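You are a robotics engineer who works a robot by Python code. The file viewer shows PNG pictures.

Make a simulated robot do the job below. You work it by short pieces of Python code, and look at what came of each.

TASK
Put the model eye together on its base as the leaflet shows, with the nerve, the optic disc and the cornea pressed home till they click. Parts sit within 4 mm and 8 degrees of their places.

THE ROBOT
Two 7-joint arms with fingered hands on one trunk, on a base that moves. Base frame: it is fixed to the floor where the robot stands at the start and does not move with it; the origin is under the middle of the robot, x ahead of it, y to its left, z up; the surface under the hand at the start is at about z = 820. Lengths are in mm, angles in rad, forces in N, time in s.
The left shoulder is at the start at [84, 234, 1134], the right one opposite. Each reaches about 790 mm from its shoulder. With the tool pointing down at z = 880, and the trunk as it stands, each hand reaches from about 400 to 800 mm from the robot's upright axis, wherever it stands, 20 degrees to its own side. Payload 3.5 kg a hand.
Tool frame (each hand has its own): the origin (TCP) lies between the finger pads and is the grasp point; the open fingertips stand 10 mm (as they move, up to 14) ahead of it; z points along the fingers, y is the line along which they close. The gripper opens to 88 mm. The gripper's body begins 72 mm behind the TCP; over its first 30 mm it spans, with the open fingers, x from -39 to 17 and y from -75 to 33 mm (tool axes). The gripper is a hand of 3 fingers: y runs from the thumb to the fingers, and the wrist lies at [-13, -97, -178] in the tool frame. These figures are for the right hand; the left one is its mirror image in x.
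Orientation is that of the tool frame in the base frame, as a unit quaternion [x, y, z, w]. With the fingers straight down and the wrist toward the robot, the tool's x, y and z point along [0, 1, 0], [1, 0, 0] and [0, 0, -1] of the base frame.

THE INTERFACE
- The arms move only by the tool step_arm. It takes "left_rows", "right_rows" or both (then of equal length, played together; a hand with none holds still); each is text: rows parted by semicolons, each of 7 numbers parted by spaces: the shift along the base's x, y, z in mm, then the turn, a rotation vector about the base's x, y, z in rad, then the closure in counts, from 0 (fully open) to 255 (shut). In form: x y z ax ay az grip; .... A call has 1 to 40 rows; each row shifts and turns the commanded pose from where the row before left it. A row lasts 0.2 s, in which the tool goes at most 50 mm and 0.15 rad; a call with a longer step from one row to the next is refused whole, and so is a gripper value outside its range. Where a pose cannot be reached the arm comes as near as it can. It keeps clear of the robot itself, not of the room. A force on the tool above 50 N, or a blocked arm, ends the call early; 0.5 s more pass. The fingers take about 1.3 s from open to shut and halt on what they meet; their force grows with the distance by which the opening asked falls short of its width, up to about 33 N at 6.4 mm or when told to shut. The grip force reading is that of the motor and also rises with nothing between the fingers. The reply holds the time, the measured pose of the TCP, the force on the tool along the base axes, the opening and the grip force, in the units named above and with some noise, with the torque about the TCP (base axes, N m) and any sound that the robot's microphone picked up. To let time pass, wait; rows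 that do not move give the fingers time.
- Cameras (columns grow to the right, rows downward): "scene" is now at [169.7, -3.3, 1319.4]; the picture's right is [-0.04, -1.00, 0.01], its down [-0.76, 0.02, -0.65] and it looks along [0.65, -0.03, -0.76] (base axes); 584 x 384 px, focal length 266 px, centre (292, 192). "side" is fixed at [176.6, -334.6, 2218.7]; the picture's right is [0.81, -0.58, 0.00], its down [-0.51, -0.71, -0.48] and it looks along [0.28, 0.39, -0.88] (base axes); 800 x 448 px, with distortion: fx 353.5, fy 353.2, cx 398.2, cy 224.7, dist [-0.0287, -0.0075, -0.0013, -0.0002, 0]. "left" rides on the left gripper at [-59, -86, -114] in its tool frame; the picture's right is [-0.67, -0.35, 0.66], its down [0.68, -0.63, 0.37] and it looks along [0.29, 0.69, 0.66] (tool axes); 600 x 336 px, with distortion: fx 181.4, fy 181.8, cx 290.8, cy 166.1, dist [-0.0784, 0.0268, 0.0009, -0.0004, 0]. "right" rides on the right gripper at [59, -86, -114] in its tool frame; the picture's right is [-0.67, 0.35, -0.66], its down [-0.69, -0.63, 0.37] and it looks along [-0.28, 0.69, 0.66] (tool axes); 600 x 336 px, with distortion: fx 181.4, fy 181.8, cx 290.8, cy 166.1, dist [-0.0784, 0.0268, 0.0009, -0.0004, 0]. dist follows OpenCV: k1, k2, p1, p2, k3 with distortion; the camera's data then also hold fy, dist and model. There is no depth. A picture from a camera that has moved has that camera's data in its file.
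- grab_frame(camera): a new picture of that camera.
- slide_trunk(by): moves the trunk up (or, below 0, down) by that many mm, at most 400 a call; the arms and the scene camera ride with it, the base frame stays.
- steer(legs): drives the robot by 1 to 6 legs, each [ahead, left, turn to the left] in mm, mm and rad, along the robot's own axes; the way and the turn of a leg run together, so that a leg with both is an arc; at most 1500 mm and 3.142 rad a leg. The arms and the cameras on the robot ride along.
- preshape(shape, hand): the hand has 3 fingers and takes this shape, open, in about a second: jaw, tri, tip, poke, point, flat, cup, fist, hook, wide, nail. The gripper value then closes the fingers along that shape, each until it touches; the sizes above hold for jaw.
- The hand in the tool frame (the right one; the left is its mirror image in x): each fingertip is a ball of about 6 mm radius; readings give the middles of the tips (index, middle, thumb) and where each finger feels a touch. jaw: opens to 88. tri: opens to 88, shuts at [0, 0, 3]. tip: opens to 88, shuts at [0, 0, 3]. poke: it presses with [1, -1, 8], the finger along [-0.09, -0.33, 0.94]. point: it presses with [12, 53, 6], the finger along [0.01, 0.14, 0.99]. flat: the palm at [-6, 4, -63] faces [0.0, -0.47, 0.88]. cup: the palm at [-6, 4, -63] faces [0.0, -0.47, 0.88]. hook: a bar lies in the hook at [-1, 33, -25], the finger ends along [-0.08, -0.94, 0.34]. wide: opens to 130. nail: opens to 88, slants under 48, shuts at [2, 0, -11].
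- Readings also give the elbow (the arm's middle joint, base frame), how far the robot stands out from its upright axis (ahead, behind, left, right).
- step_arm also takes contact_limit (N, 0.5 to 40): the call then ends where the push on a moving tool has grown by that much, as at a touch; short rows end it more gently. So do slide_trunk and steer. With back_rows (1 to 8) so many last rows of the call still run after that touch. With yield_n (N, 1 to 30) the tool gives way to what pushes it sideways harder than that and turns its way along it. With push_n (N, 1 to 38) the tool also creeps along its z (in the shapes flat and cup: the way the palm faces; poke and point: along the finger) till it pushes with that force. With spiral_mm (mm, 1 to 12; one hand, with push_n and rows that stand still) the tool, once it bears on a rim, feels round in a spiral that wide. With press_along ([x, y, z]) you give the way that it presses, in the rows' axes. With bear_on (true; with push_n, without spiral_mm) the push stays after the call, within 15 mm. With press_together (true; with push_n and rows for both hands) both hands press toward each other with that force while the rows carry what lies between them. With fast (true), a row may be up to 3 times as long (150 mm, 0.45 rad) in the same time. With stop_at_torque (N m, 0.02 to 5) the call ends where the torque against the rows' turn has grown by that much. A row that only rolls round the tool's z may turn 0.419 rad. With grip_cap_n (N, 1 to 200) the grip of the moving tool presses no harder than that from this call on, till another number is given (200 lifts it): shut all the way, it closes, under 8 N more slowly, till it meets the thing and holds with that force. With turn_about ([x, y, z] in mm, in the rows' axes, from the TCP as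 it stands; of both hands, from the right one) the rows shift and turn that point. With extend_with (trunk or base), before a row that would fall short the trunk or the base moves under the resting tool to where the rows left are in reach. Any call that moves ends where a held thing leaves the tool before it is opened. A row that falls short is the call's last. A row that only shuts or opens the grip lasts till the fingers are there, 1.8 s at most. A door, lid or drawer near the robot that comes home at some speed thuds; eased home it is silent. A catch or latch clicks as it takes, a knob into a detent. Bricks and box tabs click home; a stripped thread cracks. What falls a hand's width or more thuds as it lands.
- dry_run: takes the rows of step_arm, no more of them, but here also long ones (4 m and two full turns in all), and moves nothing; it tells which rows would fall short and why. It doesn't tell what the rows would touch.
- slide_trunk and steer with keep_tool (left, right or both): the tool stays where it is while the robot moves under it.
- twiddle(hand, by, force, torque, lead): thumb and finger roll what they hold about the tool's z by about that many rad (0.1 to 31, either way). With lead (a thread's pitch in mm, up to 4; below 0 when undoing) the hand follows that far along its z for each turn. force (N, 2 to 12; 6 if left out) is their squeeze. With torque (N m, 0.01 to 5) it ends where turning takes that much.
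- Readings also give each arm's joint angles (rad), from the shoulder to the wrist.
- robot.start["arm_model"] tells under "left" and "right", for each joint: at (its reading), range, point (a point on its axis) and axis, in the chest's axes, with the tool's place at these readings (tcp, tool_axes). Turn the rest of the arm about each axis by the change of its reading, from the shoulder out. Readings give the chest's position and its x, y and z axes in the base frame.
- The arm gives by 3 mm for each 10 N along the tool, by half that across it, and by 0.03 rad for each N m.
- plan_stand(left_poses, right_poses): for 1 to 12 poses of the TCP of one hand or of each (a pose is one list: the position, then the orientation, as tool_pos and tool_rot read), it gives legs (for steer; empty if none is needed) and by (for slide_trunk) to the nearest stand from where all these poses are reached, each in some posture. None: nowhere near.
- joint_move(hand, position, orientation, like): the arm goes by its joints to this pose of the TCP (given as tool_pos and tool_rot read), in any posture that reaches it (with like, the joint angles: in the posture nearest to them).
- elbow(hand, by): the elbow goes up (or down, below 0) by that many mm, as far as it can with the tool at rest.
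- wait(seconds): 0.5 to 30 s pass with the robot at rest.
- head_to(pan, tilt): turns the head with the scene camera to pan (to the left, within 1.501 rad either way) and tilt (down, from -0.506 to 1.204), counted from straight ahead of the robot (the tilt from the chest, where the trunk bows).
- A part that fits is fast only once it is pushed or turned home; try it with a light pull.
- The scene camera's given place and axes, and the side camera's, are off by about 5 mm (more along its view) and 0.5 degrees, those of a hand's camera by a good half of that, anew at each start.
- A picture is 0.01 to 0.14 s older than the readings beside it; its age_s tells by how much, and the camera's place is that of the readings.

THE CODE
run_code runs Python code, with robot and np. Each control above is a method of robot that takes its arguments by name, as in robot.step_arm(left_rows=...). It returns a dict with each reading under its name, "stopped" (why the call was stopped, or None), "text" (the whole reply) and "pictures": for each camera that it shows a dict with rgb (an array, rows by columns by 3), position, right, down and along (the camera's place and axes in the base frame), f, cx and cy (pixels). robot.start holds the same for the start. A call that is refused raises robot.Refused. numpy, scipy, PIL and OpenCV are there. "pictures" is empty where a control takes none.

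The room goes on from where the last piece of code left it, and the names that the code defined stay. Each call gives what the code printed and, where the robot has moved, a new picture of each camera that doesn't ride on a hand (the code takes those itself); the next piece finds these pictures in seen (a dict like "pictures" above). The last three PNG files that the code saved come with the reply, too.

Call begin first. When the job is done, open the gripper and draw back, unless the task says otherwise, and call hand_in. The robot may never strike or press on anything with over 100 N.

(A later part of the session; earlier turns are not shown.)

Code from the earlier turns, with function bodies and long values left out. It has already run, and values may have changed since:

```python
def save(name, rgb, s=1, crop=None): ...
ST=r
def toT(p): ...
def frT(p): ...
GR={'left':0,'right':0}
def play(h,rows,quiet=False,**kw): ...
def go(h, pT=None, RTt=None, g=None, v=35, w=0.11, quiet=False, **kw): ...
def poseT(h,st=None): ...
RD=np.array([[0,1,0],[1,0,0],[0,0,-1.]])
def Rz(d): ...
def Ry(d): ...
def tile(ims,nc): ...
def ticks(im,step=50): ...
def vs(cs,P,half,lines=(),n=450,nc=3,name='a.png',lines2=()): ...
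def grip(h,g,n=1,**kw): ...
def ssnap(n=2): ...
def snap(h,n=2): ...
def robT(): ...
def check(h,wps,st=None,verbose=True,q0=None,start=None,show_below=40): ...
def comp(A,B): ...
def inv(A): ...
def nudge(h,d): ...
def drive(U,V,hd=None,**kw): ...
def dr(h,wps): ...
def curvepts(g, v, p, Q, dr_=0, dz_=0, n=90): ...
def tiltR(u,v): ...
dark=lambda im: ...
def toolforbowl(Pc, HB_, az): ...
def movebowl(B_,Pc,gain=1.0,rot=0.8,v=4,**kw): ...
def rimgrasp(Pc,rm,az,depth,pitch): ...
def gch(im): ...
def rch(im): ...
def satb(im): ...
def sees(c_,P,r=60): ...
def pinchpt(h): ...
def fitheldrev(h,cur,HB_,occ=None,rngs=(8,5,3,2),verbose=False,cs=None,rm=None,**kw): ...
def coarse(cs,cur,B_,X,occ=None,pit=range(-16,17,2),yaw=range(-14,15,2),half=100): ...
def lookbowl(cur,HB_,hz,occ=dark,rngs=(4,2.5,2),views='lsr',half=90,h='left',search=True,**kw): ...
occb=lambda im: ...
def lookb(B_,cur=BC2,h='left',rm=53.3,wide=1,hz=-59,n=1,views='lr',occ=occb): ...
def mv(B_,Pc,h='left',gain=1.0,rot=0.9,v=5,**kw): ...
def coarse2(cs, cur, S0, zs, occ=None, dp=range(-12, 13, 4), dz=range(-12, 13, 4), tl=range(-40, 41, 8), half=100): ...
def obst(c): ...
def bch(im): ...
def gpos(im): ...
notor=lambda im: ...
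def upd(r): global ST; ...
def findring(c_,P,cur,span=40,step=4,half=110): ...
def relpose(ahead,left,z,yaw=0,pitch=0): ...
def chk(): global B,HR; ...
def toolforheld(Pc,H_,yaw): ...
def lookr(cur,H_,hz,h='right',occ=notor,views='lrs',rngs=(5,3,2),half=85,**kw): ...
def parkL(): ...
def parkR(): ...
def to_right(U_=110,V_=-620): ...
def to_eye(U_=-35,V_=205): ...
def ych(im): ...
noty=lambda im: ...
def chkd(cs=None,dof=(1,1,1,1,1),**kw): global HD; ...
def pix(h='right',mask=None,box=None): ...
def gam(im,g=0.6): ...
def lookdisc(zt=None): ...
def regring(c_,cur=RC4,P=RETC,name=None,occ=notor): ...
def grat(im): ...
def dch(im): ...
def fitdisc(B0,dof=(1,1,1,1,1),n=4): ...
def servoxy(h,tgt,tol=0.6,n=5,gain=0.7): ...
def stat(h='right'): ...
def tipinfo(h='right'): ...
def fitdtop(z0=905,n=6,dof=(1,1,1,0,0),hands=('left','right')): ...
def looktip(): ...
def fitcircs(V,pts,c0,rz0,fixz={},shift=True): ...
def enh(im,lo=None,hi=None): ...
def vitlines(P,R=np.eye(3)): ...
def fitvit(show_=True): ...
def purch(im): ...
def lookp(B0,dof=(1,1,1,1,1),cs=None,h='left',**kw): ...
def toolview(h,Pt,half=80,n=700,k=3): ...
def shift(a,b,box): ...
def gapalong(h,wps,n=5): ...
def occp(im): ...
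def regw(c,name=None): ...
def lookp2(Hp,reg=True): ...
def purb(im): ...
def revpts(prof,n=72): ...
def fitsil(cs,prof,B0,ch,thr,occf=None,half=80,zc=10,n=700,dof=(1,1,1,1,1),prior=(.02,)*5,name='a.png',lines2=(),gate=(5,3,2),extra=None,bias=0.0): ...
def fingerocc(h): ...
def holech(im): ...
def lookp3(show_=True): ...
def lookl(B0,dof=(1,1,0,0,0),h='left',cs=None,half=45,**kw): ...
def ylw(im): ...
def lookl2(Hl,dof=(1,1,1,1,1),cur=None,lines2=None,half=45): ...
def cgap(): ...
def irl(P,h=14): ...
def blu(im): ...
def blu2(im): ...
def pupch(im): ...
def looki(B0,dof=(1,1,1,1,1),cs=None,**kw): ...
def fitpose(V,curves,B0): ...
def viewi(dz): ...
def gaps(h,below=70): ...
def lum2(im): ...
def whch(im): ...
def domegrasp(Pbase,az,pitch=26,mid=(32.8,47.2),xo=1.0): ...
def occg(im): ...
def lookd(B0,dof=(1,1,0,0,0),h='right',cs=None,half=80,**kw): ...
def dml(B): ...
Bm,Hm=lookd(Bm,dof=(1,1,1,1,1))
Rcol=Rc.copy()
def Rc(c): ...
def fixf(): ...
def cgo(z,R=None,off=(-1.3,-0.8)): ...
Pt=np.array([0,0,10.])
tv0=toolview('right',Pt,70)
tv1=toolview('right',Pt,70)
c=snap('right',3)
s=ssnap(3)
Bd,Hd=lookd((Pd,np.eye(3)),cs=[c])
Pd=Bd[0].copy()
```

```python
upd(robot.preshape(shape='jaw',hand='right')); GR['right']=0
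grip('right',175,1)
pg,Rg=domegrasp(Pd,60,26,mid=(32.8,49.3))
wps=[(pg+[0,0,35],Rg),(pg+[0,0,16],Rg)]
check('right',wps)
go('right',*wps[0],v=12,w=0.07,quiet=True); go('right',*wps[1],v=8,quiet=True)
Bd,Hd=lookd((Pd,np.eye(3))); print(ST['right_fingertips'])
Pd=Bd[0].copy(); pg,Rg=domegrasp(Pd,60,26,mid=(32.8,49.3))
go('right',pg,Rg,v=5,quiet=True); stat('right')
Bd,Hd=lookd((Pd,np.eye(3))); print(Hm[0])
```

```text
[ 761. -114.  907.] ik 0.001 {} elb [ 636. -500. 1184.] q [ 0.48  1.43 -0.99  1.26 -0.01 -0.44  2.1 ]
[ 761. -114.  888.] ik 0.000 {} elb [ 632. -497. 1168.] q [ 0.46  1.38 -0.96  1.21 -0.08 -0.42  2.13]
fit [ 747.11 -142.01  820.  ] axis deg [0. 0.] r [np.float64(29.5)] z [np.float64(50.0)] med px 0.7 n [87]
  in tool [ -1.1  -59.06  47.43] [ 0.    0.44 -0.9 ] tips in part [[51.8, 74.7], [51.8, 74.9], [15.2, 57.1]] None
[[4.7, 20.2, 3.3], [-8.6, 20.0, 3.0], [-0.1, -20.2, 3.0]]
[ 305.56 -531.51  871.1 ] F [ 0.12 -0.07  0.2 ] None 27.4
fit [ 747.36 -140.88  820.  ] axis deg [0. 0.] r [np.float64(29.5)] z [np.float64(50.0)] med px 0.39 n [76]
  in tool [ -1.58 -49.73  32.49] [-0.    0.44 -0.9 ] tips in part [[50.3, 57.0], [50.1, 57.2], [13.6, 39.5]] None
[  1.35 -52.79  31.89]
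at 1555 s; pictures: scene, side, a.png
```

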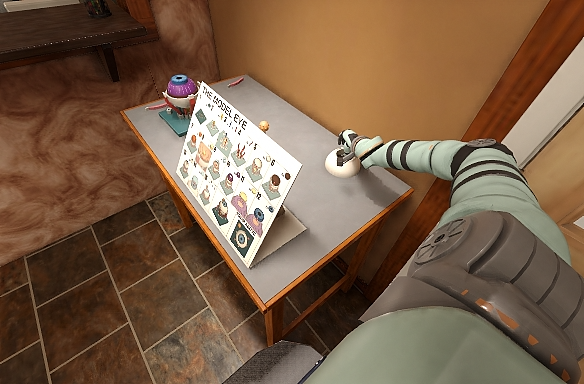

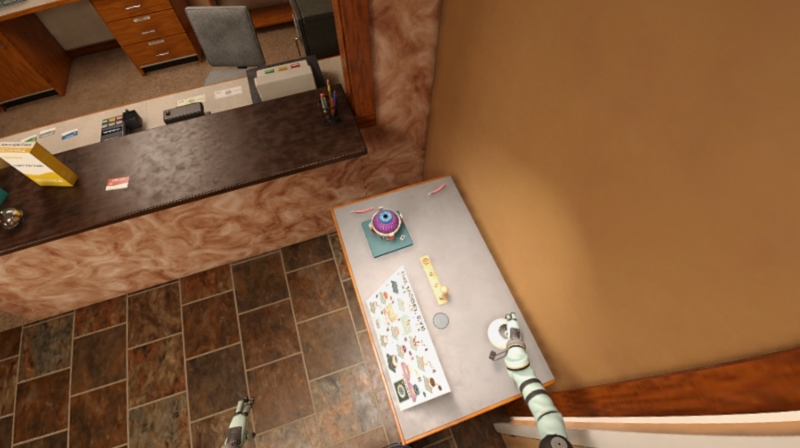

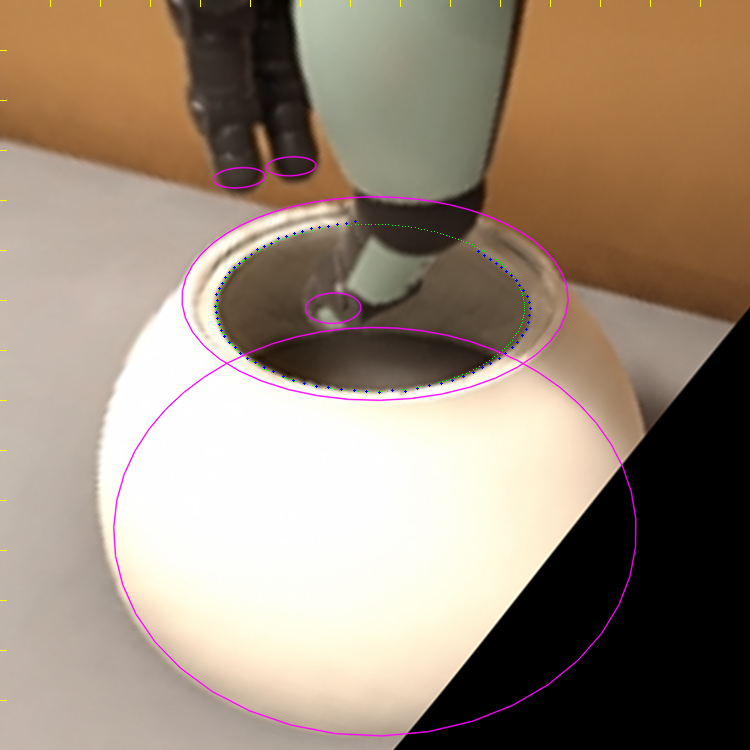

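```python
nudge('right',Rg@[-2,2,0])
grip('right',255,2,grip_cap_n=8); stat('right'); print(ST['right_finger_force'],ST['right_fingertips'])
grip('right',255,4,grip_cap_n=200); stat('right'); print(ST['right_finger_force'],ST['right_fingertips'])
upd(robot.wait(seconds=1.5)); stat('right'); print(ST['right_finger_force'],ST['right_fingertips'])
Bd,Hd=lookd((Pd,np.eye(3)))
```

```text
[ 308.02 -531.72  872.4 ] F [-0.27  0.02  0.15] [[4.9, 3.7, 3.2], [-8.6, 3.1, 3.3], [-0.2, -3.7, 4.1]] 2.6
7.7 [[4.9, 8.2, 4.2], [-9.5, 7.2, 3.2], [1.6, -5.3, 1.9]]
right T [ 763.65 -114.34  872.5 ] F [-0.1  -0.03 -0.4 ] open 0.0 gf 33.2 elb [ 624. -500. 1148.] STOP stopped in row 4 (right hand): the held thing left the tool; the commanded pose is now the measured one ['left_mean force: [0.23, -0.21, 0.2]', 'right_mean force: [0.28, -0.41, 1.64]', 'stops so far: 1']
[ 307.98 -531.94  872.5 ] F [ 0.38 -0.31  1.64] None 0.0
33.2 [[5.3, 1.6, 1.0], [-9.1, -0.9, 0.2], [0.0, 5.2, -1.9]]
[ 308.02 -531.72  872.4 ] F [0.17 0.35 0.1 ] None 0.0
33.0 [[5.1, -3.8, -1.1], [-9.1, -0.9, 0.2], [-0.5, 9.2, -3.4]]
fit [ 745.26 -146.23  820.  ] axis deg [0. 0.] r [np.float64(29.5)] z [np.float64(50.0)] med px 0.68 n [51]
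  in tool [ -0.23 -56.33  30.72] [ 0.    0.44 -0.9 ] tips in part [[33.5, 51.7], [37.4, 51.8], [43.8, 59.5]] None
at 1560 s; pictures: scene, side, a.png
```

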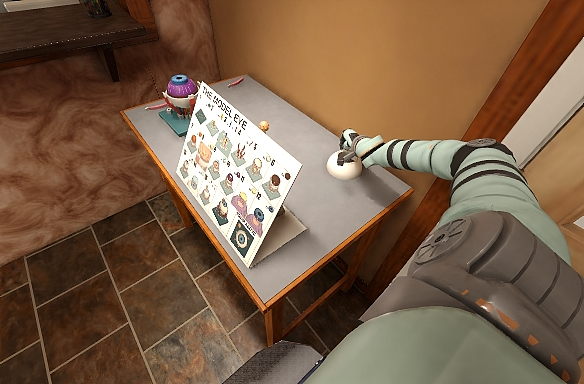

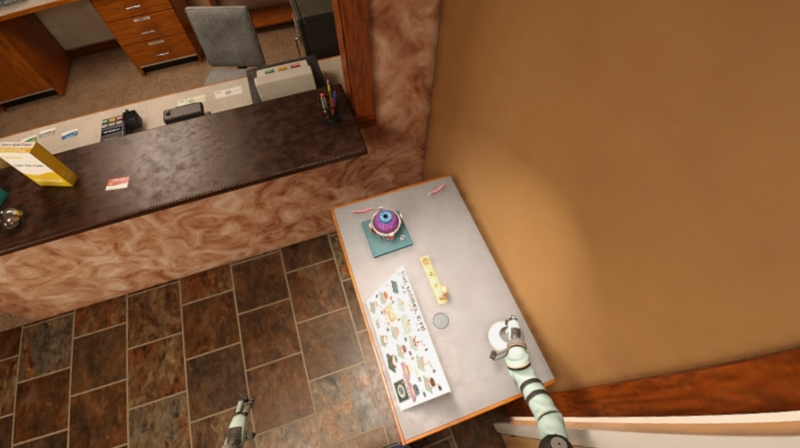

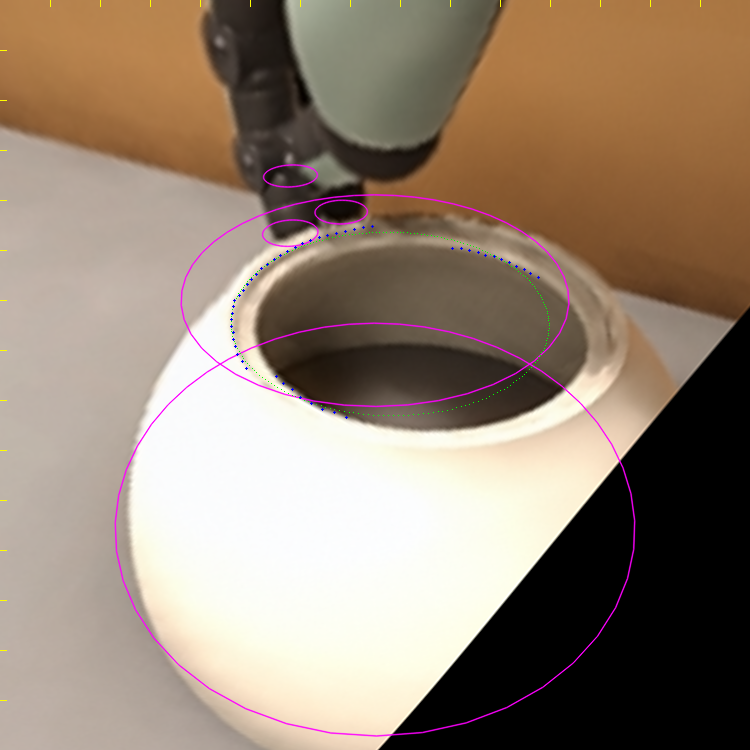

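```python
p,R=poseT('right'); go('right',p+[0,0,30],R,g=255,v=10,quiet=True)
grip('right',175,2,grip_cap_n=7); print(ST['right_fingertips'])
Bd,Hd=lookd((Pd+[-4,-14,0],np.eye(3))); Bd,Hd=lookd(Bd)
```

```text
[[5.3, 19.9, 2.8], [-10.4, 20.0, 3.0], [-0.2, -21.2, 3.3]]
fit [ 743.67 -153.42  820.  ] axis deg [0. 0.] r [np.float64(29.5)] z [np.float64(50.0)] med px 0.48 n [90]
  in tool [ -1.58 -75.74  53.5 ] [ 0.    0.44 -0.9 ] tips in part [[63.9, 87.7], [64.3, 87.5], [26.9, 69.1]] None
fit [ 743.67 -153.41  820.  ] axis deg [0. 0.] r [np.float64(29.5)] z [np.float64(50.0)] med px 0.48 n [90]
  in tool [ -1.57 -75.74  53.5 ] [ 0.    0.44 -0.9 ] tips in part [[63.9, 87.7], [64.3, 87.5], [26.9, 69.1]] None
at 1563 s; pictures: scene, side, a.png
```

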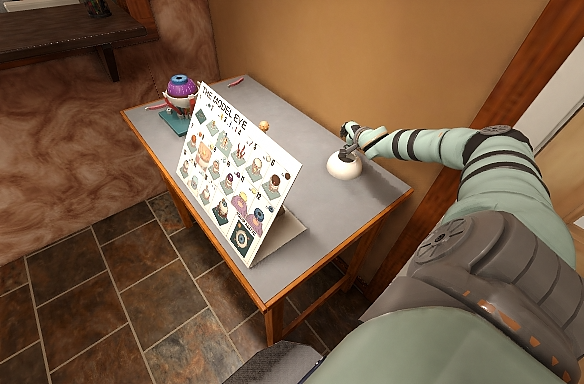

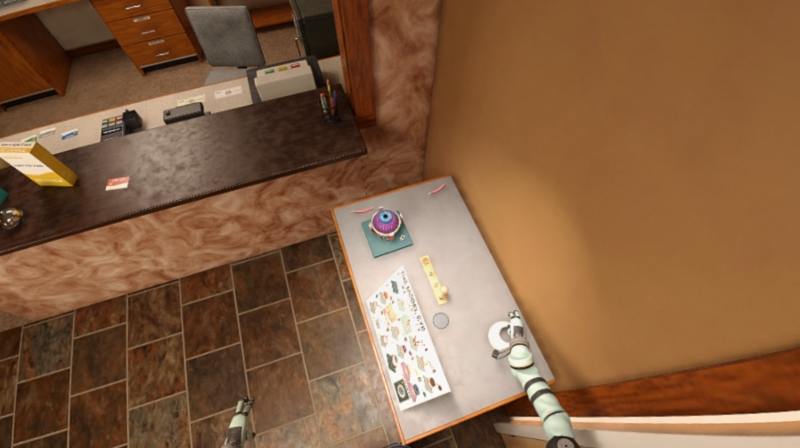

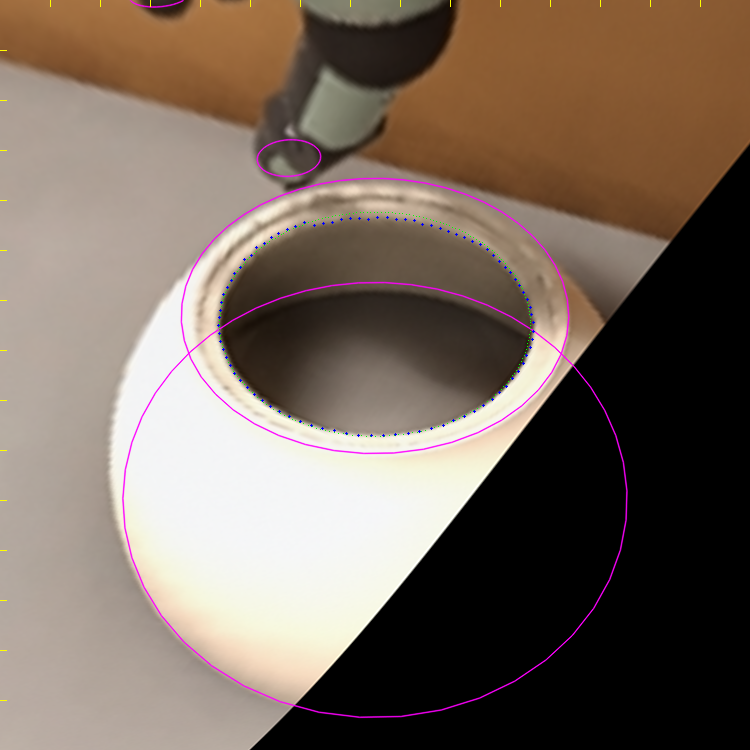

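```python
Pd=Bd[0].copy(); pg,Rg=domegrasp(Pd,60,26,mid=(33.2,46.8))
go('right',pg+[0,0,25],Rg,v=8,quiet=True)
go('right',pg,Rg,v=5,quiet=True); stat('right')
Bd,Hd=lookd((Pd,np.eye(3)))
print(comp(inv((pg,Rg)),(Pd,np.eye(3)))[0])
```

```text
[ 302.46 -542.22  870.5 ] F [ 0.34 -0.11 -0.8 ] None 26.6
fit [ 744.75 -151.37  820.  ] axis deg [0. 0.] r [np.float64(29.5)] z [np.float64(50.0)] med px 0.45 n [73]
  in tool [ -1.86 -48.82  32.52] [ 0.    0.43 -0.9 ] tips in part [[49.5, 56.6], [49.9, 56.5], [12.3, 38.3]] None
[ -1.   -50.36  30.51]
at 1565 s; pictures: scene, side, a.png
```

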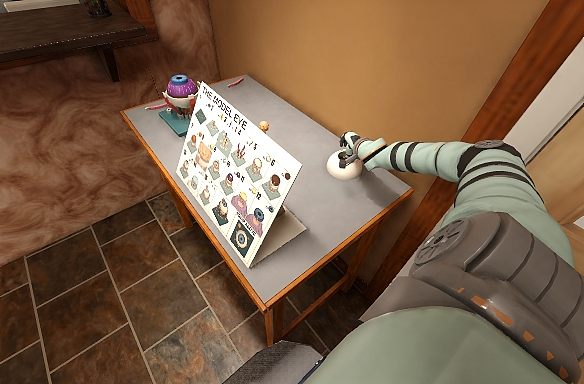

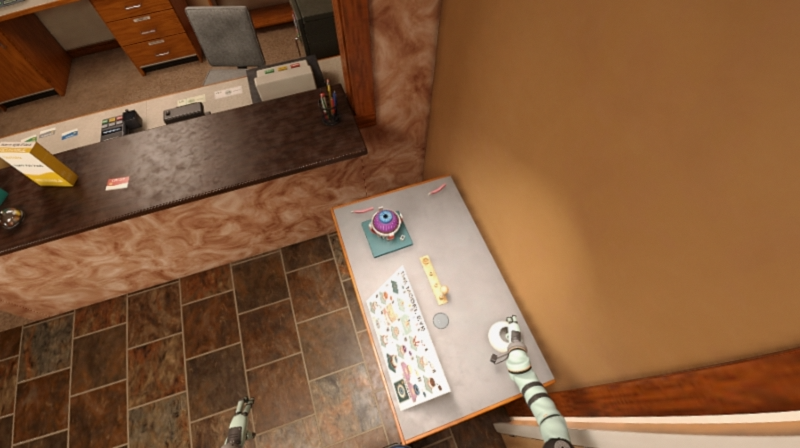

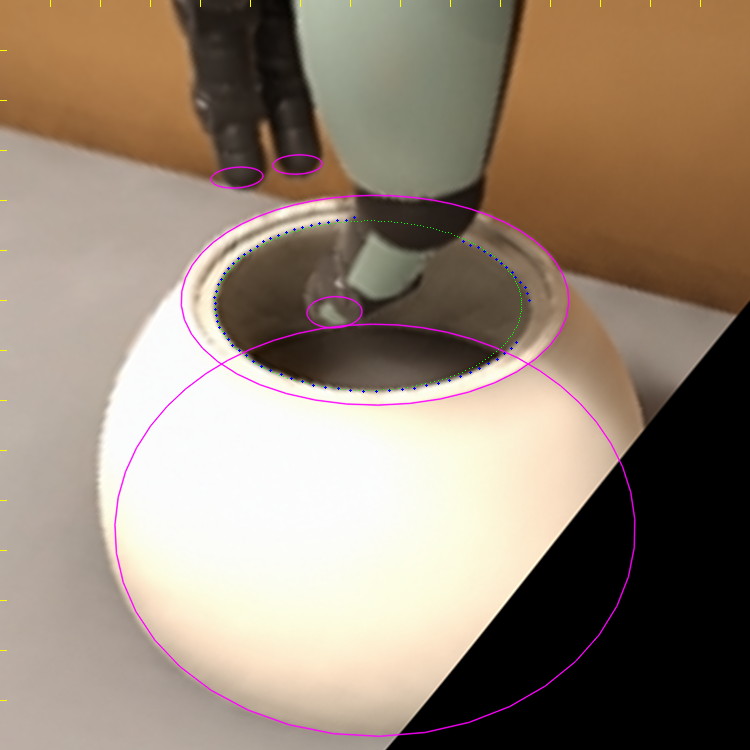

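```python
nudge('right',Rg@[-1,0.5,2])
grip('right',255,3,grip_cap_n=9); stat('right'); print(ST['right_finger_force'],ST['right_fingertips'])
Pt=np.array([0,-35,10.])
tv0=toolview('right',Pt,85)
for i in range(4):
    r=nudge('right',[0,0,2.5]); stat('right'); print(ST['right_finger_force'],ST['right_fingertips'])
    if r['stopped']: break
tv1=toolview('right',Pt,85)
save('a.png',tile([ticks(tv0['rgb'].copy()),ticks(tv1['rgb'].copy())],2))
```

```text
[ 305.22 -540.99  868.6 ] F [0.01 0.08 0.1 ] [[4.7, 3.4, 4.7], [-7.5, 1.5, 3.5], [0.9, -3.0, -0.7]] 0.0
6.5 [[5.3, 7.1, 3.7], [-8.7, 7.0, 2.1], [0.5, -6.5, 2.9]]
[ 305.52 -542.36  869.8 ] F [ 0.44  0.11 -0.61] [[3.4, 2.2, 3.8], [-8.5, 1.1, 3.2], [1.1, -3.3, -1.6]] 0.0
7.9 [[5.0, 6.2, 3.2], [-8.9, 6.1, 2.9], [-0.6, -6.1, 2.1]]
[ 304.43 -541.85  871.8 ] F [-0.09 -0.36 -1.17] [[5.0, 1.8, 4.5], [-9.0, 1.7, 3.7], [1.3, -1.3, -0.5]] 0.0
9.4 [[5.6, 6.4, 3.5], [-9.8, 5.9, 2.6], [0.1, -4.8, 3.1]]
[ 305.34 -541.06  875.1 ] F [-0.11 -0.12 -0.83] [[5.2, 2.5, 3.6], [-9.6, 2.2, 2.7], [0.5, -2.8, -0.3]] 0.0
9.2 [[5.6, 6.4, 3.5], [-9.8, 5.9, 2.6], [0.1, -4.8, 3.1]]
[ 305.16 -540.8   878.5 ] F [ 0.15 -0.35 -0.84] [[4.5, 1.5, 4.9], [-8.4, 1.0, 3.3], [0.1, -1.7, 0.3]] 0.0
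9.4 [[4.7, 4.4, 3.4], [-9.8, 5.9, 2.6], [0.1, -4.8, 3.1]]
at 1571 s; pictures: scene, side, a.png
```

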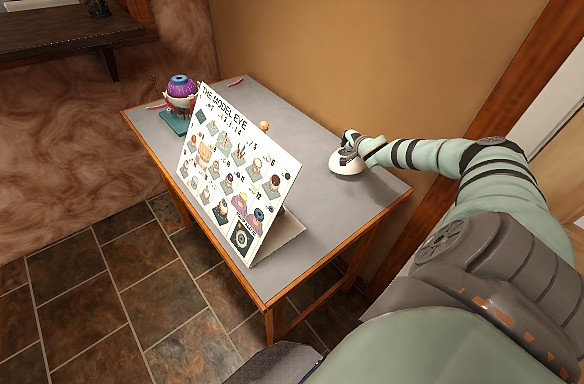

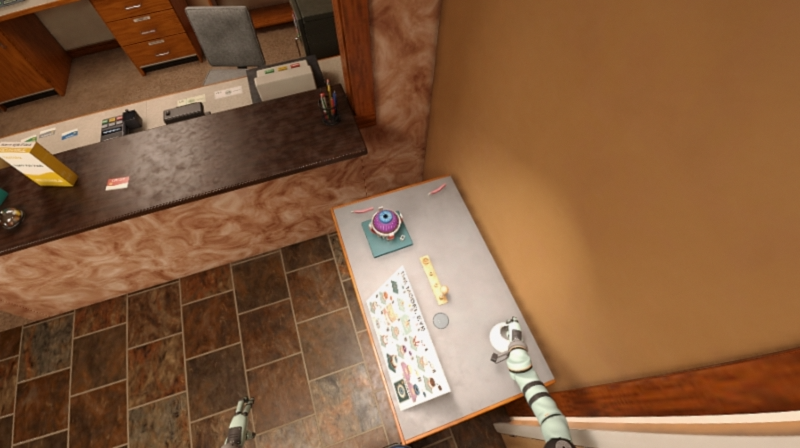

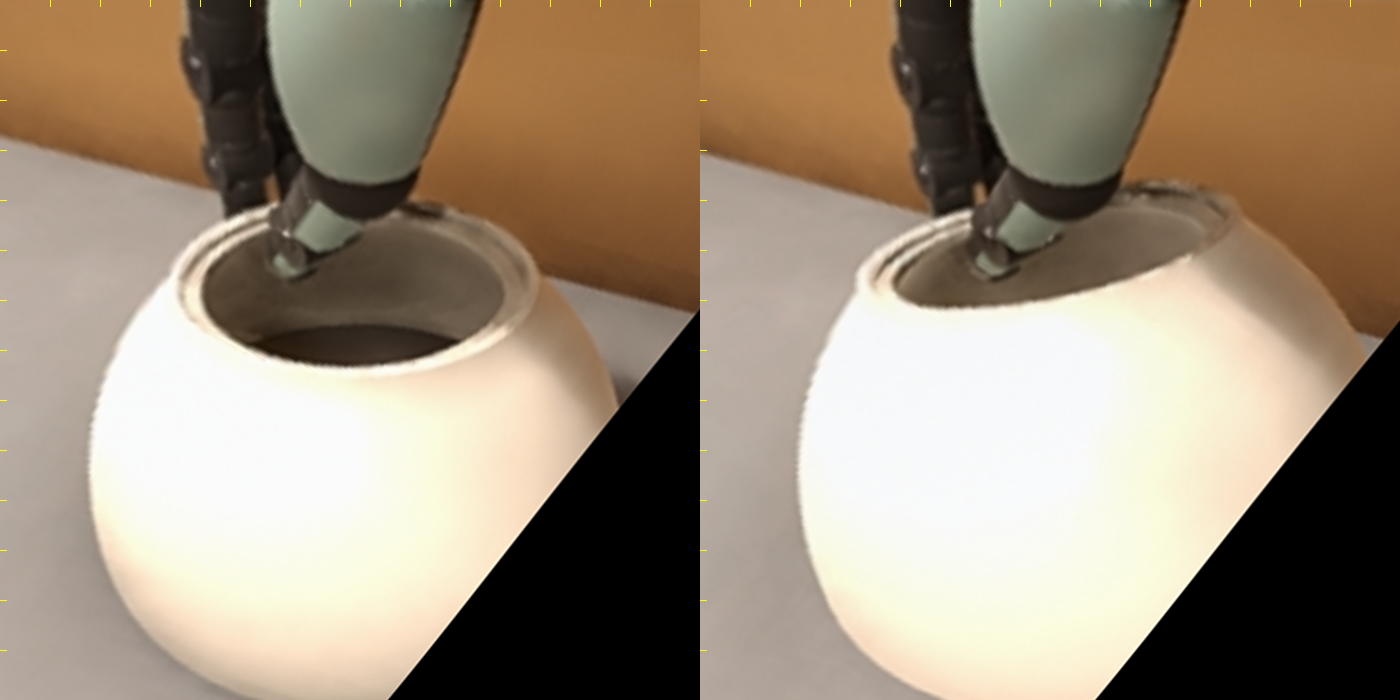

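```python
def domeguess(tilt,h='right'):
    # dome pose turned about the pinch line
    p,R=poseT(h); m=p+R@[-1,0,3.0]; az=np.degrees(np.arctan2(R[1,1],R[0,1]))
    Rb=R@(Ry(-26)@RD).T@Ry(tilt)
    return m-Rb@[34.5,0,46],Rb
B0=domeguess(18); print(B0[0],B0[1][:,2])
Bd,Hd=lookd(B0,dof=(1,1,1,1,1))
```

```text
[ 738.82 -163.45  842.92] [0.16 0.27 0.95]
fit [ 734.26 -169.83  848.02] axis deg [ 4.   16.32] r [np.float64(29.5)] z [np.float64(50.0)] med px 0.15 n [70]
  in tool [ -0.22 -61.59   4.14] [ 0.08  0.67 -0.74] tips in part [[48.4, 45.1], [50.8, 45.5], [41.5, 38.8]] [[4.5, 1.5, 4.9], [-8.4, 1.0, 3.3], [0.1, -1.7, 0.3]]
at 1571 s; pictures: a.png
```

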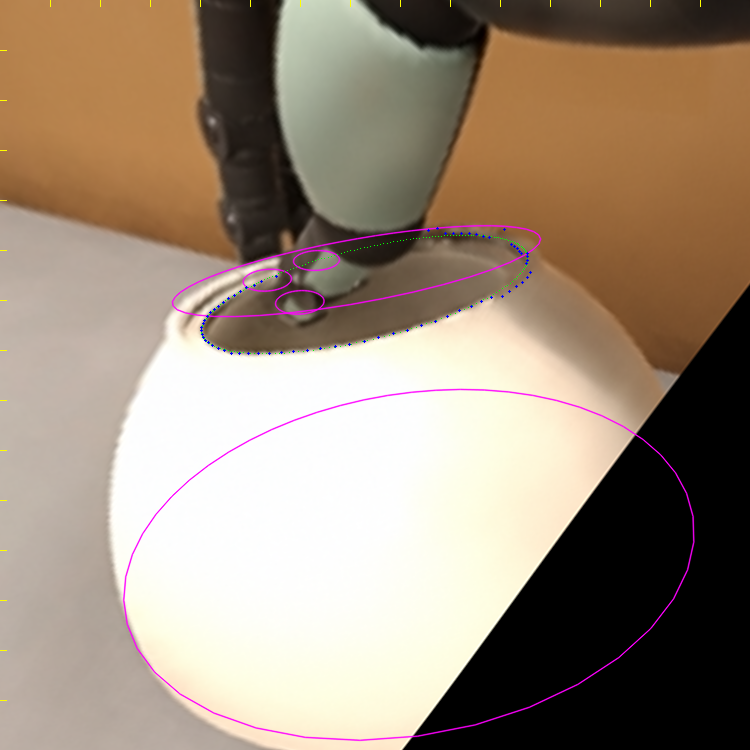

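```python
for i in range(3):
    r=nudge('right',[0,0,3]); stat('right')
tva=toolview('right',Pt,85); L=[tva]
for i in range(5):
    upd(robot.wait(seconds=5)); stat('right'); print(ST['right_finger_force'],ST['right_fingertips'])
    t_=toolview('right',Pt,85); L.append(t_); print(shift(tva,t_,(140,230,260,320)),shift(tva,t_,(420,150,580,290)))
save('a.png',tile([ticks(L[0]['rgb'].copy()),ticks(L[-1]['rgb'].copy())],2))
```

```text
[ 304.55 -541.92  880.9 ] F [-0.14  0.23 -0.54] [[4.4, 1.6, 4.5], [-9.1, 1.5, 3.2], [0.2, -2.0, 0.3]] 0.0
[ 304.53 -541.82  884.  ] F [ 0.37  0.55 -0.48] [[4.2, 1.5, 3.8], [-9.1, 0.8, 2.8], [0.9, -1.4, 0.5]] 0.0
[ 305.84 -541.33  886.8 ] F [-0.08 -0.59 -0.43] [[3.3, 2.1, 3.7], [-8.7, 1.3, 4.2], [1.0, -3.0, 0.3]] 0.0
[ 305.75 -541.36  886.9 ] F [ 0.12  0.2  -0.85] [[6.4, 1.0, 4.3], [-7.9, 2.1, 2.8], [1.2, -1.4, 0.3]] 0.0
8.5 [[6.3, 5.1, 2.9], [-9.3, 5.9, 3.5], [0.9, -6.2, 2.7]]
(np.int64(-3), np.int64(6), 0.955) (np.int64(6), np.int64(6), 0.964)
[ 305.75 -541.36  886.9 ] F [ 0.02 -0.08 -0.75] [[5.9, 2.5, 3.6], [-8.0, 2.1, 3.4], [1.8, -1.5, 0.2]] 0.0
9.1 [[6.3, 5.1, 2.9], [-9.3, 5.9, 3.5], [1.9, -4.7, 3.2]]
(np.int64(-8), np.int64(5), 0.98) (np.int64(-1), np.int64(3), 0.981)
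[ 305.75 -541.36  886.9 ] F [-0.03  0.16 -0.7 ] [[5.0, 2.1, 4.3], [-7.8, 1.0, 2.9], [2.4, -1.4, -0.4]] 0.0
9.3 [[4.8, 5.6, 4.9], [-9.1, 5.8, 2.4], [0.5, -6.6, 3.0]]
(np.int64(-16), np.int64(11), 0.947) (np.int64(-3), np.int64(11), 0.959)
[ 305.75 -541.36  886.9 ] F [ 0.06 -0.04 -0.71] [[7.5, 1.0, 2.3], [-8.2, 1.2, 2.7], [1.2, -3.6, -0.3]] 0.0
8.9 [[5.8, 4.9, 3.7], [-9.1, 5.6, 2.9], [0.5, -6.6, 3.0]]
(np.int64(5), np.int64(2), 0.961) (np.int64(11), np.int64(6), 0.962)
[ 305.75 -541.36  886.9 ] F [-0.03 -0.08 -0.92] [[4.8, 2.0, 4.5], [-8.1, 1.2, 3.1], [1.4, -2.3, -0.3]] 0.0
9.1 [[5.1, 4.9, 4.1], [-9.1, 5.6, 2.9], [0.8, -4.4, 3.7]]
(np.int64(-9), np.int64(5), 0.974) (np.int64(-1), np.int64(7), 0.971)
at 1598 s; pictures: scene, side, a.png
```

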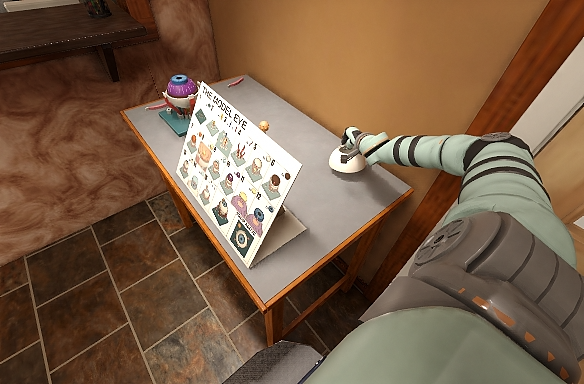

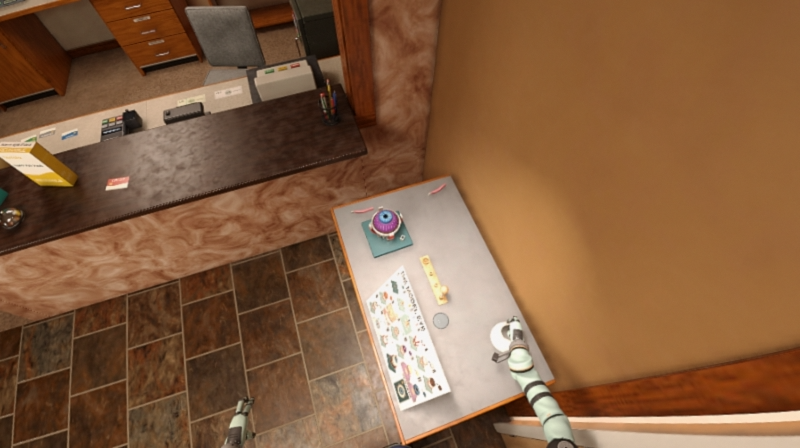

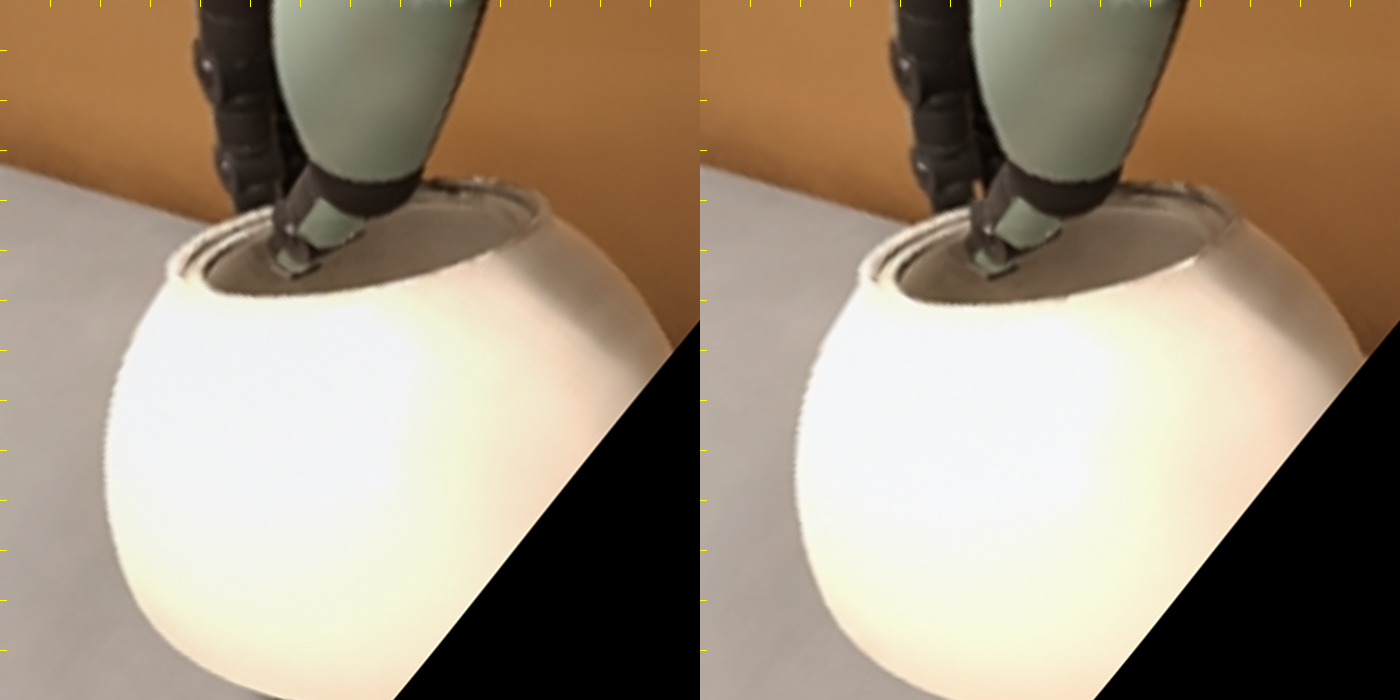

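```python
grip('right',255,2,grip_cap_n=7)
tva=toolview('right',Pt,85); L=[tva]
for i in range(4):
    upd(robot.wait(seconds=4)); print(ST['right_finger_force'],ST['right_fingertips'],ST.get('right_touch'))
    t_=toolview('right',Pt,85); L.append(t_); print(shift(tva,t_,(140,230,260,320)),shift(tva,t_,(420,150,580,290)))
for d in ([0,25,0],[0,-25,0],[-25,0,0],[25,0,0]):
    r=play('right',[list(frT(d))+[0,0,0,255],[0]*6+[255]],quiet=True); print(ST['right_finger_force'],ST['right_fingertips'],ST.get('right_touch'))
    if r['stopped']: break
    t_=toolview('right',Pt,85); L.append(t_); print(shift(tva,t_,(140,230,260,320)),shift(tva,t_,(420,150,580,290)))
save('a.png',tile([ticks(L[0]['rgb'].copy()),ticks(L[-1]['rgb'].copy())],2))
```

```text
7.0 [[6.1, 5.3, 3.2], [-8.9, 5.6, 1.7], [2.4, -5.8, 2.7]] [[5.3, 2.5, 4.6], [-8.6, 0.6, 3.2], [3.1, -1.8, 0.4]]
(np.int64(-3), np.int64(6), 0.958) (np.int64(5), np.int64(3), 0.931)
6.6 [[6.1, 5.3, 3.2], [-9.4, 6.3, 2.6], [0.9, -6.4, 2.9]] [[4.9, 1.8, 3.7], [-8.7, 1.7, 2.7], [1.5, -2.9, -0.7]]
(np.int64(8), np.int64(1), 0.96) (np.int64(14), np.int64(3), 0.881)
7.1 [[6.1, 5.3, 3.2], [-9.4, 6.3, 2.6], [0.9, -6.4, 2.9]] [[5.2, 2.0, 4.0], [-8.7, 1.6, 2.6], [2.8, -2.7, -0.5]]
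(np.int64(8), np.int64(1), 0.959) (np.int64(15), np.int64(2), 0.885)
6.8 [[6.1, 5.3, 3.2], [-9.4, 6.3, 2.6], [0.9, -6.4, 2.9]] [[4.5, 1.4, 3.5], [-8.9, 1.1, 3.6], [1.6, -2.9, 0.3]]
(np.int64(4), np.int64(2), 0.972) (np.int64(9), np.int64(5), 0.924)
6.8 [[6.1, 5.3, 3.2], [-9.4, 6.3, 2.6], [0.9, -6.4, 2.9]] [[5.8, 1.6, 3.7], [-8.6, 0.8, 2.8], [2.9, -3.1, 0.4]]
(np.int64(15), np.int64(-2), 0.966) (np.int64(15), np.int64(5), 0.9)
7.1 [[6.1, 5.3, 3.2], [-9.4, 6.3, 2.6], [0.9, -6.4, 2.9]] [[4.8, 2.0, 3.7], [-8.9, 1.6, 2.6], [2.3, -3.4, -0.1]]
(np.int64(10), np.int64(-3), 0.971) (np.int64(17), np.int64(3), 0.895)
6.9 [[6.1, 5.3, 3.2], [-9.4, 6.3, 2.6], [0.9, -6.4, 2.9]] [[4.6, 0.9, 4.8], [-9.3, 0.9, 2.8], [1.4, -3.2, -0.1]]
(np.int64(10), np.int64(2), 0.968) (np.int64(11), np.int64(9), 0.883)
7.0 [[6.1, 5.3, 3.2], [-9.0, 4.7, 2.0], [0.9, -6.4, 2.9]] [[5.5, 0.8, 4.0], [-9.3, 2.0, 2.7], [1.8, -2.4, -0.7]]
(np.int64(8), np.int64(-1), 0.961) (np.int64(14), np.int64(5), 0.918)
at 1618 s; pictures: scene, side, a.png
```

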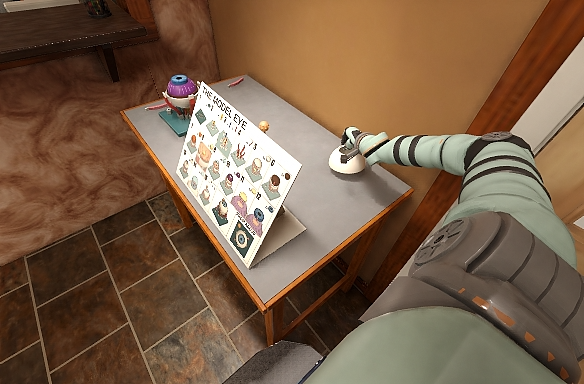

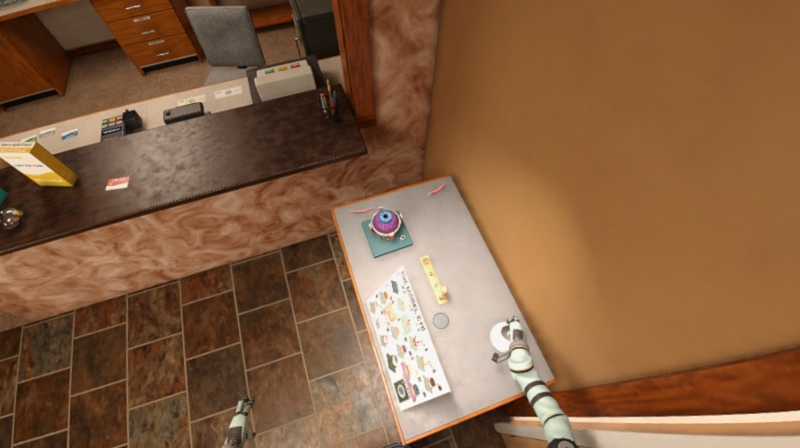

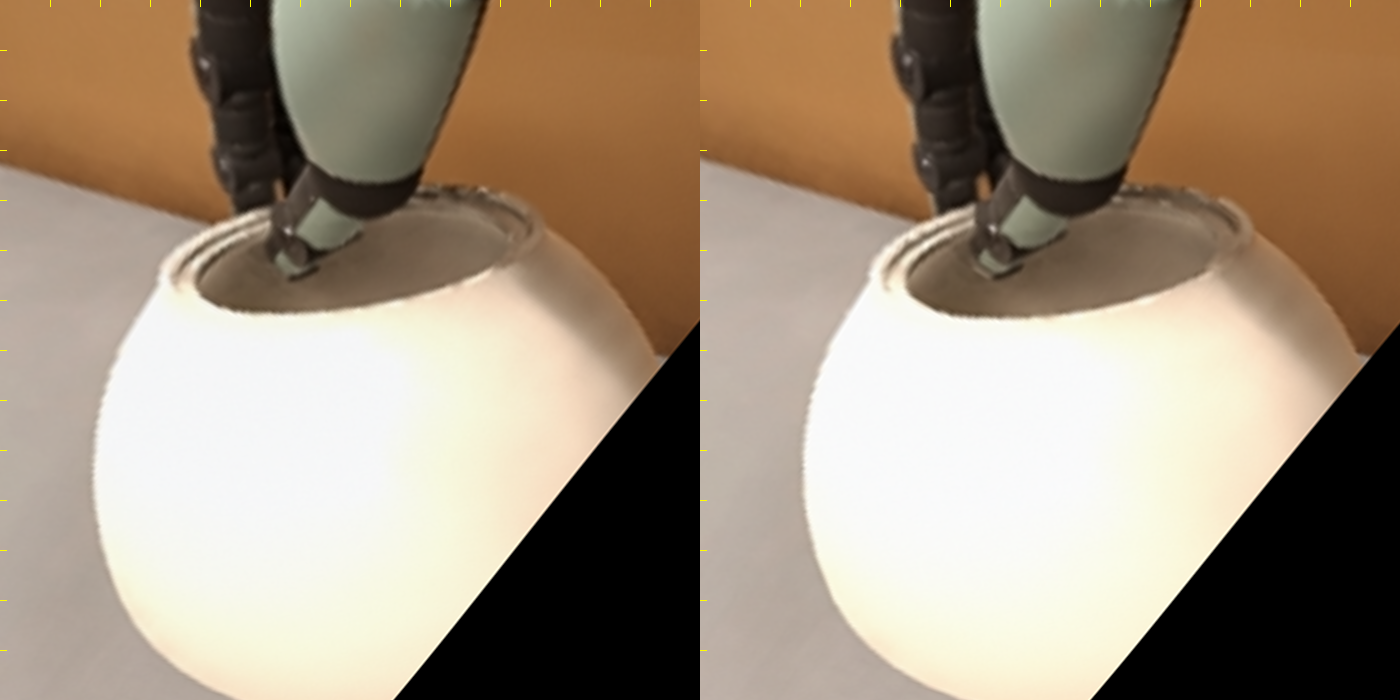

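```python
p,R=poseT('right')
pp,Rp=relpose(470,-280,1215,15); Rp=Rp@RD.T@Ry(-26)@RD
wps=[(p+[0,0,120],R),(np.r_[p[:2]+[-60,-20],1120],R),(np.array([560,-200,1215.]),Rz(80)@Ry(-26)@RD),(pp,Rp)]
check('right',wps,show_below=90); dr('right',wps); print(robT())
```

```text
[ 760. -124. 1008.] ik 0.000 {'door': (45, 'fore'), 'ftable': (73, 'finger')} elb [ 644. -526. 1263.] q [ 0.55  1.7  -1.    1.49  0.36 -0.46  1.87]
[ 700. -144. 1120.] ik 0.000 {'door': (50, 'fore')} elb [ 630. -565. 1340.] q [ 0.67  1.99 -0.95  1.85  0.78 -0.66  1.72]
[ 560. -200. 1215.] ik 0.000 {'door': (81, 'upper')} elb [ 571. -638. 1429.] q [ 0.69  2.4  -0.79  2.25  1.02 -0.39  1.51]
[ 384. -147. 1215.] ik 0.000 {'door': (88, 'upper')} elb [ 588. -540. 1408.] q [-0.15  2.21  0.3   2.19  1.17 -0.45  1.34]
every row is in reach
[ 105.41 -617.77   90.2 ]
at 1618 s; pictures: scene, side
```

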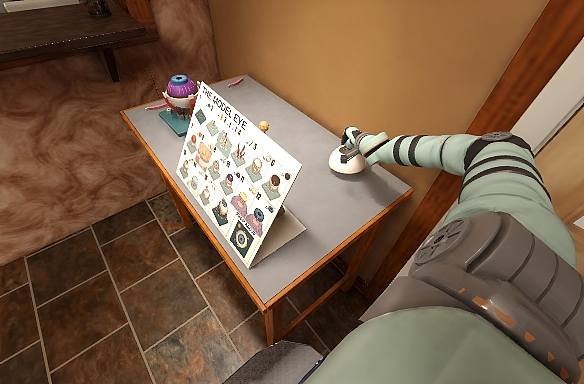

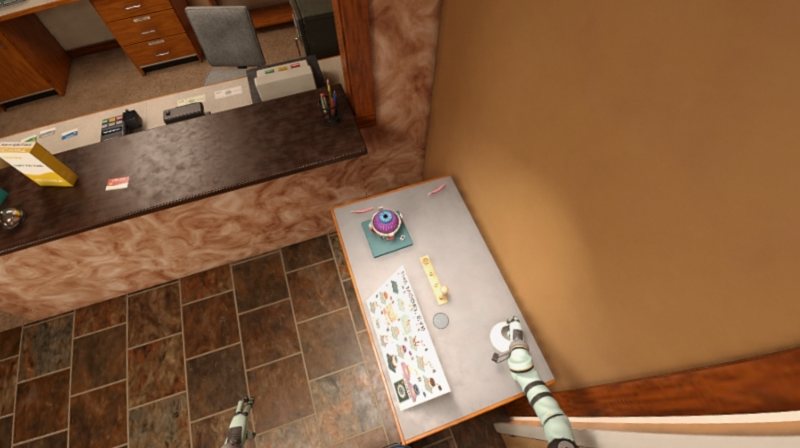

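```python
wps[0]=(p+[-20,0,100],R)
for w_ in wps:
    r=go('right',*w_,v=18,w=0.05,quiet=True); print(poseT('right')[0],toT(ST['right_elbow']),ST['right_finger_force'],ST.get('right_touch'))
    assert not r['stopped']
t_=toolview('right',Pt,85); print(shift(tva,t_,(140,230,260,320)))
save('a.png',ticks(t_['rgb'].copy()))
```

```text
[ 741.52 -123.78  985.8 ] [ 643.95 -524.73 1250.6 ] 6.1 [[5.6, 0.7, 3.8], [-8.6, 1.4, 3.1], [1.5, -2.6, -0.2]]
[ 699.18 -143.22 1123.  ] [ 627.24 -567.81 1343.4 ] 7.1 [[4.6, 2.2, 4.1], [-8.4, 0.0, 2.9], [0.4, -2.7, -0.4]]
[ 559.13 -201.12 1215.7 ] [ 564.57 -636.81 1431.  ] 7.5 [[5.6, 0.7, 4.2], [-8.8, 1.4, 3.3], [1.9, -3.5, 0.4]]
[ 385.23 -147.54 1214.  ] [ 583.66 -540.19 1413.7 ] 6.8 [[5.6, 1.0, 3.2], [-9.2, 1.0, 3.2], [0.4, -3.0, -0.6]]
(np.int64(6), np.int64(5), 0.895)
at 1628 s; pictures: scene, side, a.png
```

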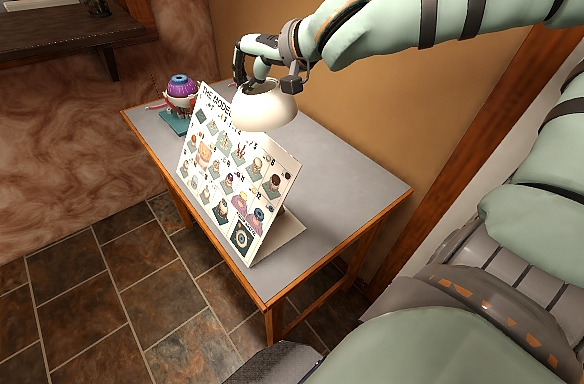

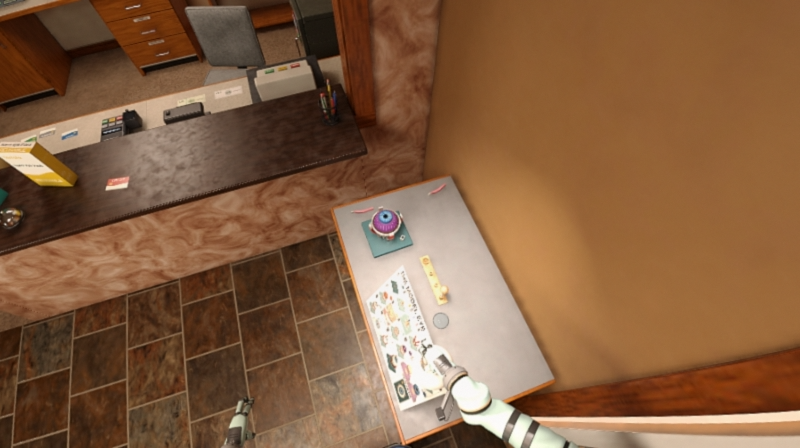

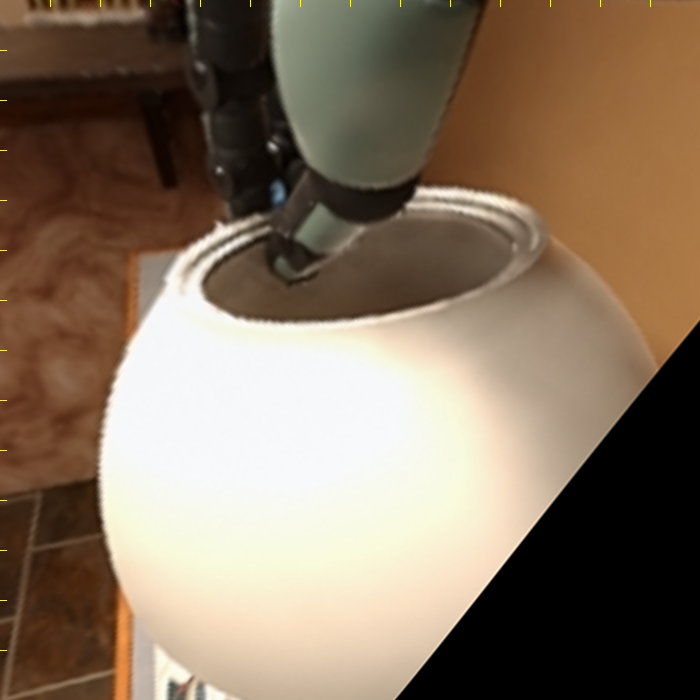

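```python
def gchk():
    t_=toolview('right',Pt,85,k=1); print('  grip',ST['right_finger_force'],ST.get('right_touch'),shift(tva,t_,(140,230,260,320))); assert ST.get('right_touch'); return t_
drive(-150,-615); gchk()
drive(-150,-615,0); gchk()
drive(-135,205); gchk(); print(ST['stands out'])
upd(robot.head_to(pan=0.45,tilt=0.9)); drive(-35,205); t_=gchk()
save('a.png',ticks(t_['rgb'].copy())); print(cgap(),poseT('right')[0],poseT('left')[0])
```

```text
robot [-147.43 -620.78   90.77]  ['right_touch: [[5.2, 0.7, 3.6], [-8.6, 1.0, 3.1], [1.4, -3.2, 0.3]]', 'stops so far: 1']
  grip 7.2 [[5.2, 0.7, 3.6], [-8.6, 1.0, 3.1], [1.4, -3.2, 0.3]] (np.int64(14), np.int64(7), 0.9)
robot [-152.4  -612.03    0.64]  ['right_touch: [[4.9, 2.4, 4.5], [-9.2, 1.7, 3.1], [1.5, -2.9, -0.2]]', 'stops so far: 1']
  grip 7.3 [[4.9, 2.4, 4.5], [-9.2, 1.7, 3.1], [1.5, -2.9, -0.2]] (np.int64(11), np.int64(-8), 0.92)
robot [-131.51  198.55    0.19]  ['right_touch: [[4.9, 2.4, 4.3], [-8.9, 1.0, 3.0], [1.4, -3.1, 0.2]]', 'stops so far: 1']
  grip 7.1 [[4.9, 2.4, 4.3], [-8.9, 1.0, 3.0], [1.4, -3.1, 0.2]] (np.int64(8), np.int64(-6), 0.925)
[533.0, 247.0, 401.0, 558.0]
robot [-35.08 207.75   0.41]  ['right_touch: [[5.0, 2.0, 3.3], [-9.3, 1.3, 3.6], [0.9, -1.9, 0.7]]', 'stops so far: 1']
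  grip 7.1 [[5.0, 2.0, 3.3], [-9.3, 1.3, 3.6], [0.9, -1.9, 0.7]] (np.int64(13), np.int64(0), 0.918)
(80, 'upper') [ 437.75  -70.99 1212.3 ] [ 441.09  428.05 1131.2 ]
at 1643 s; pictures: scene, side, a.png
```

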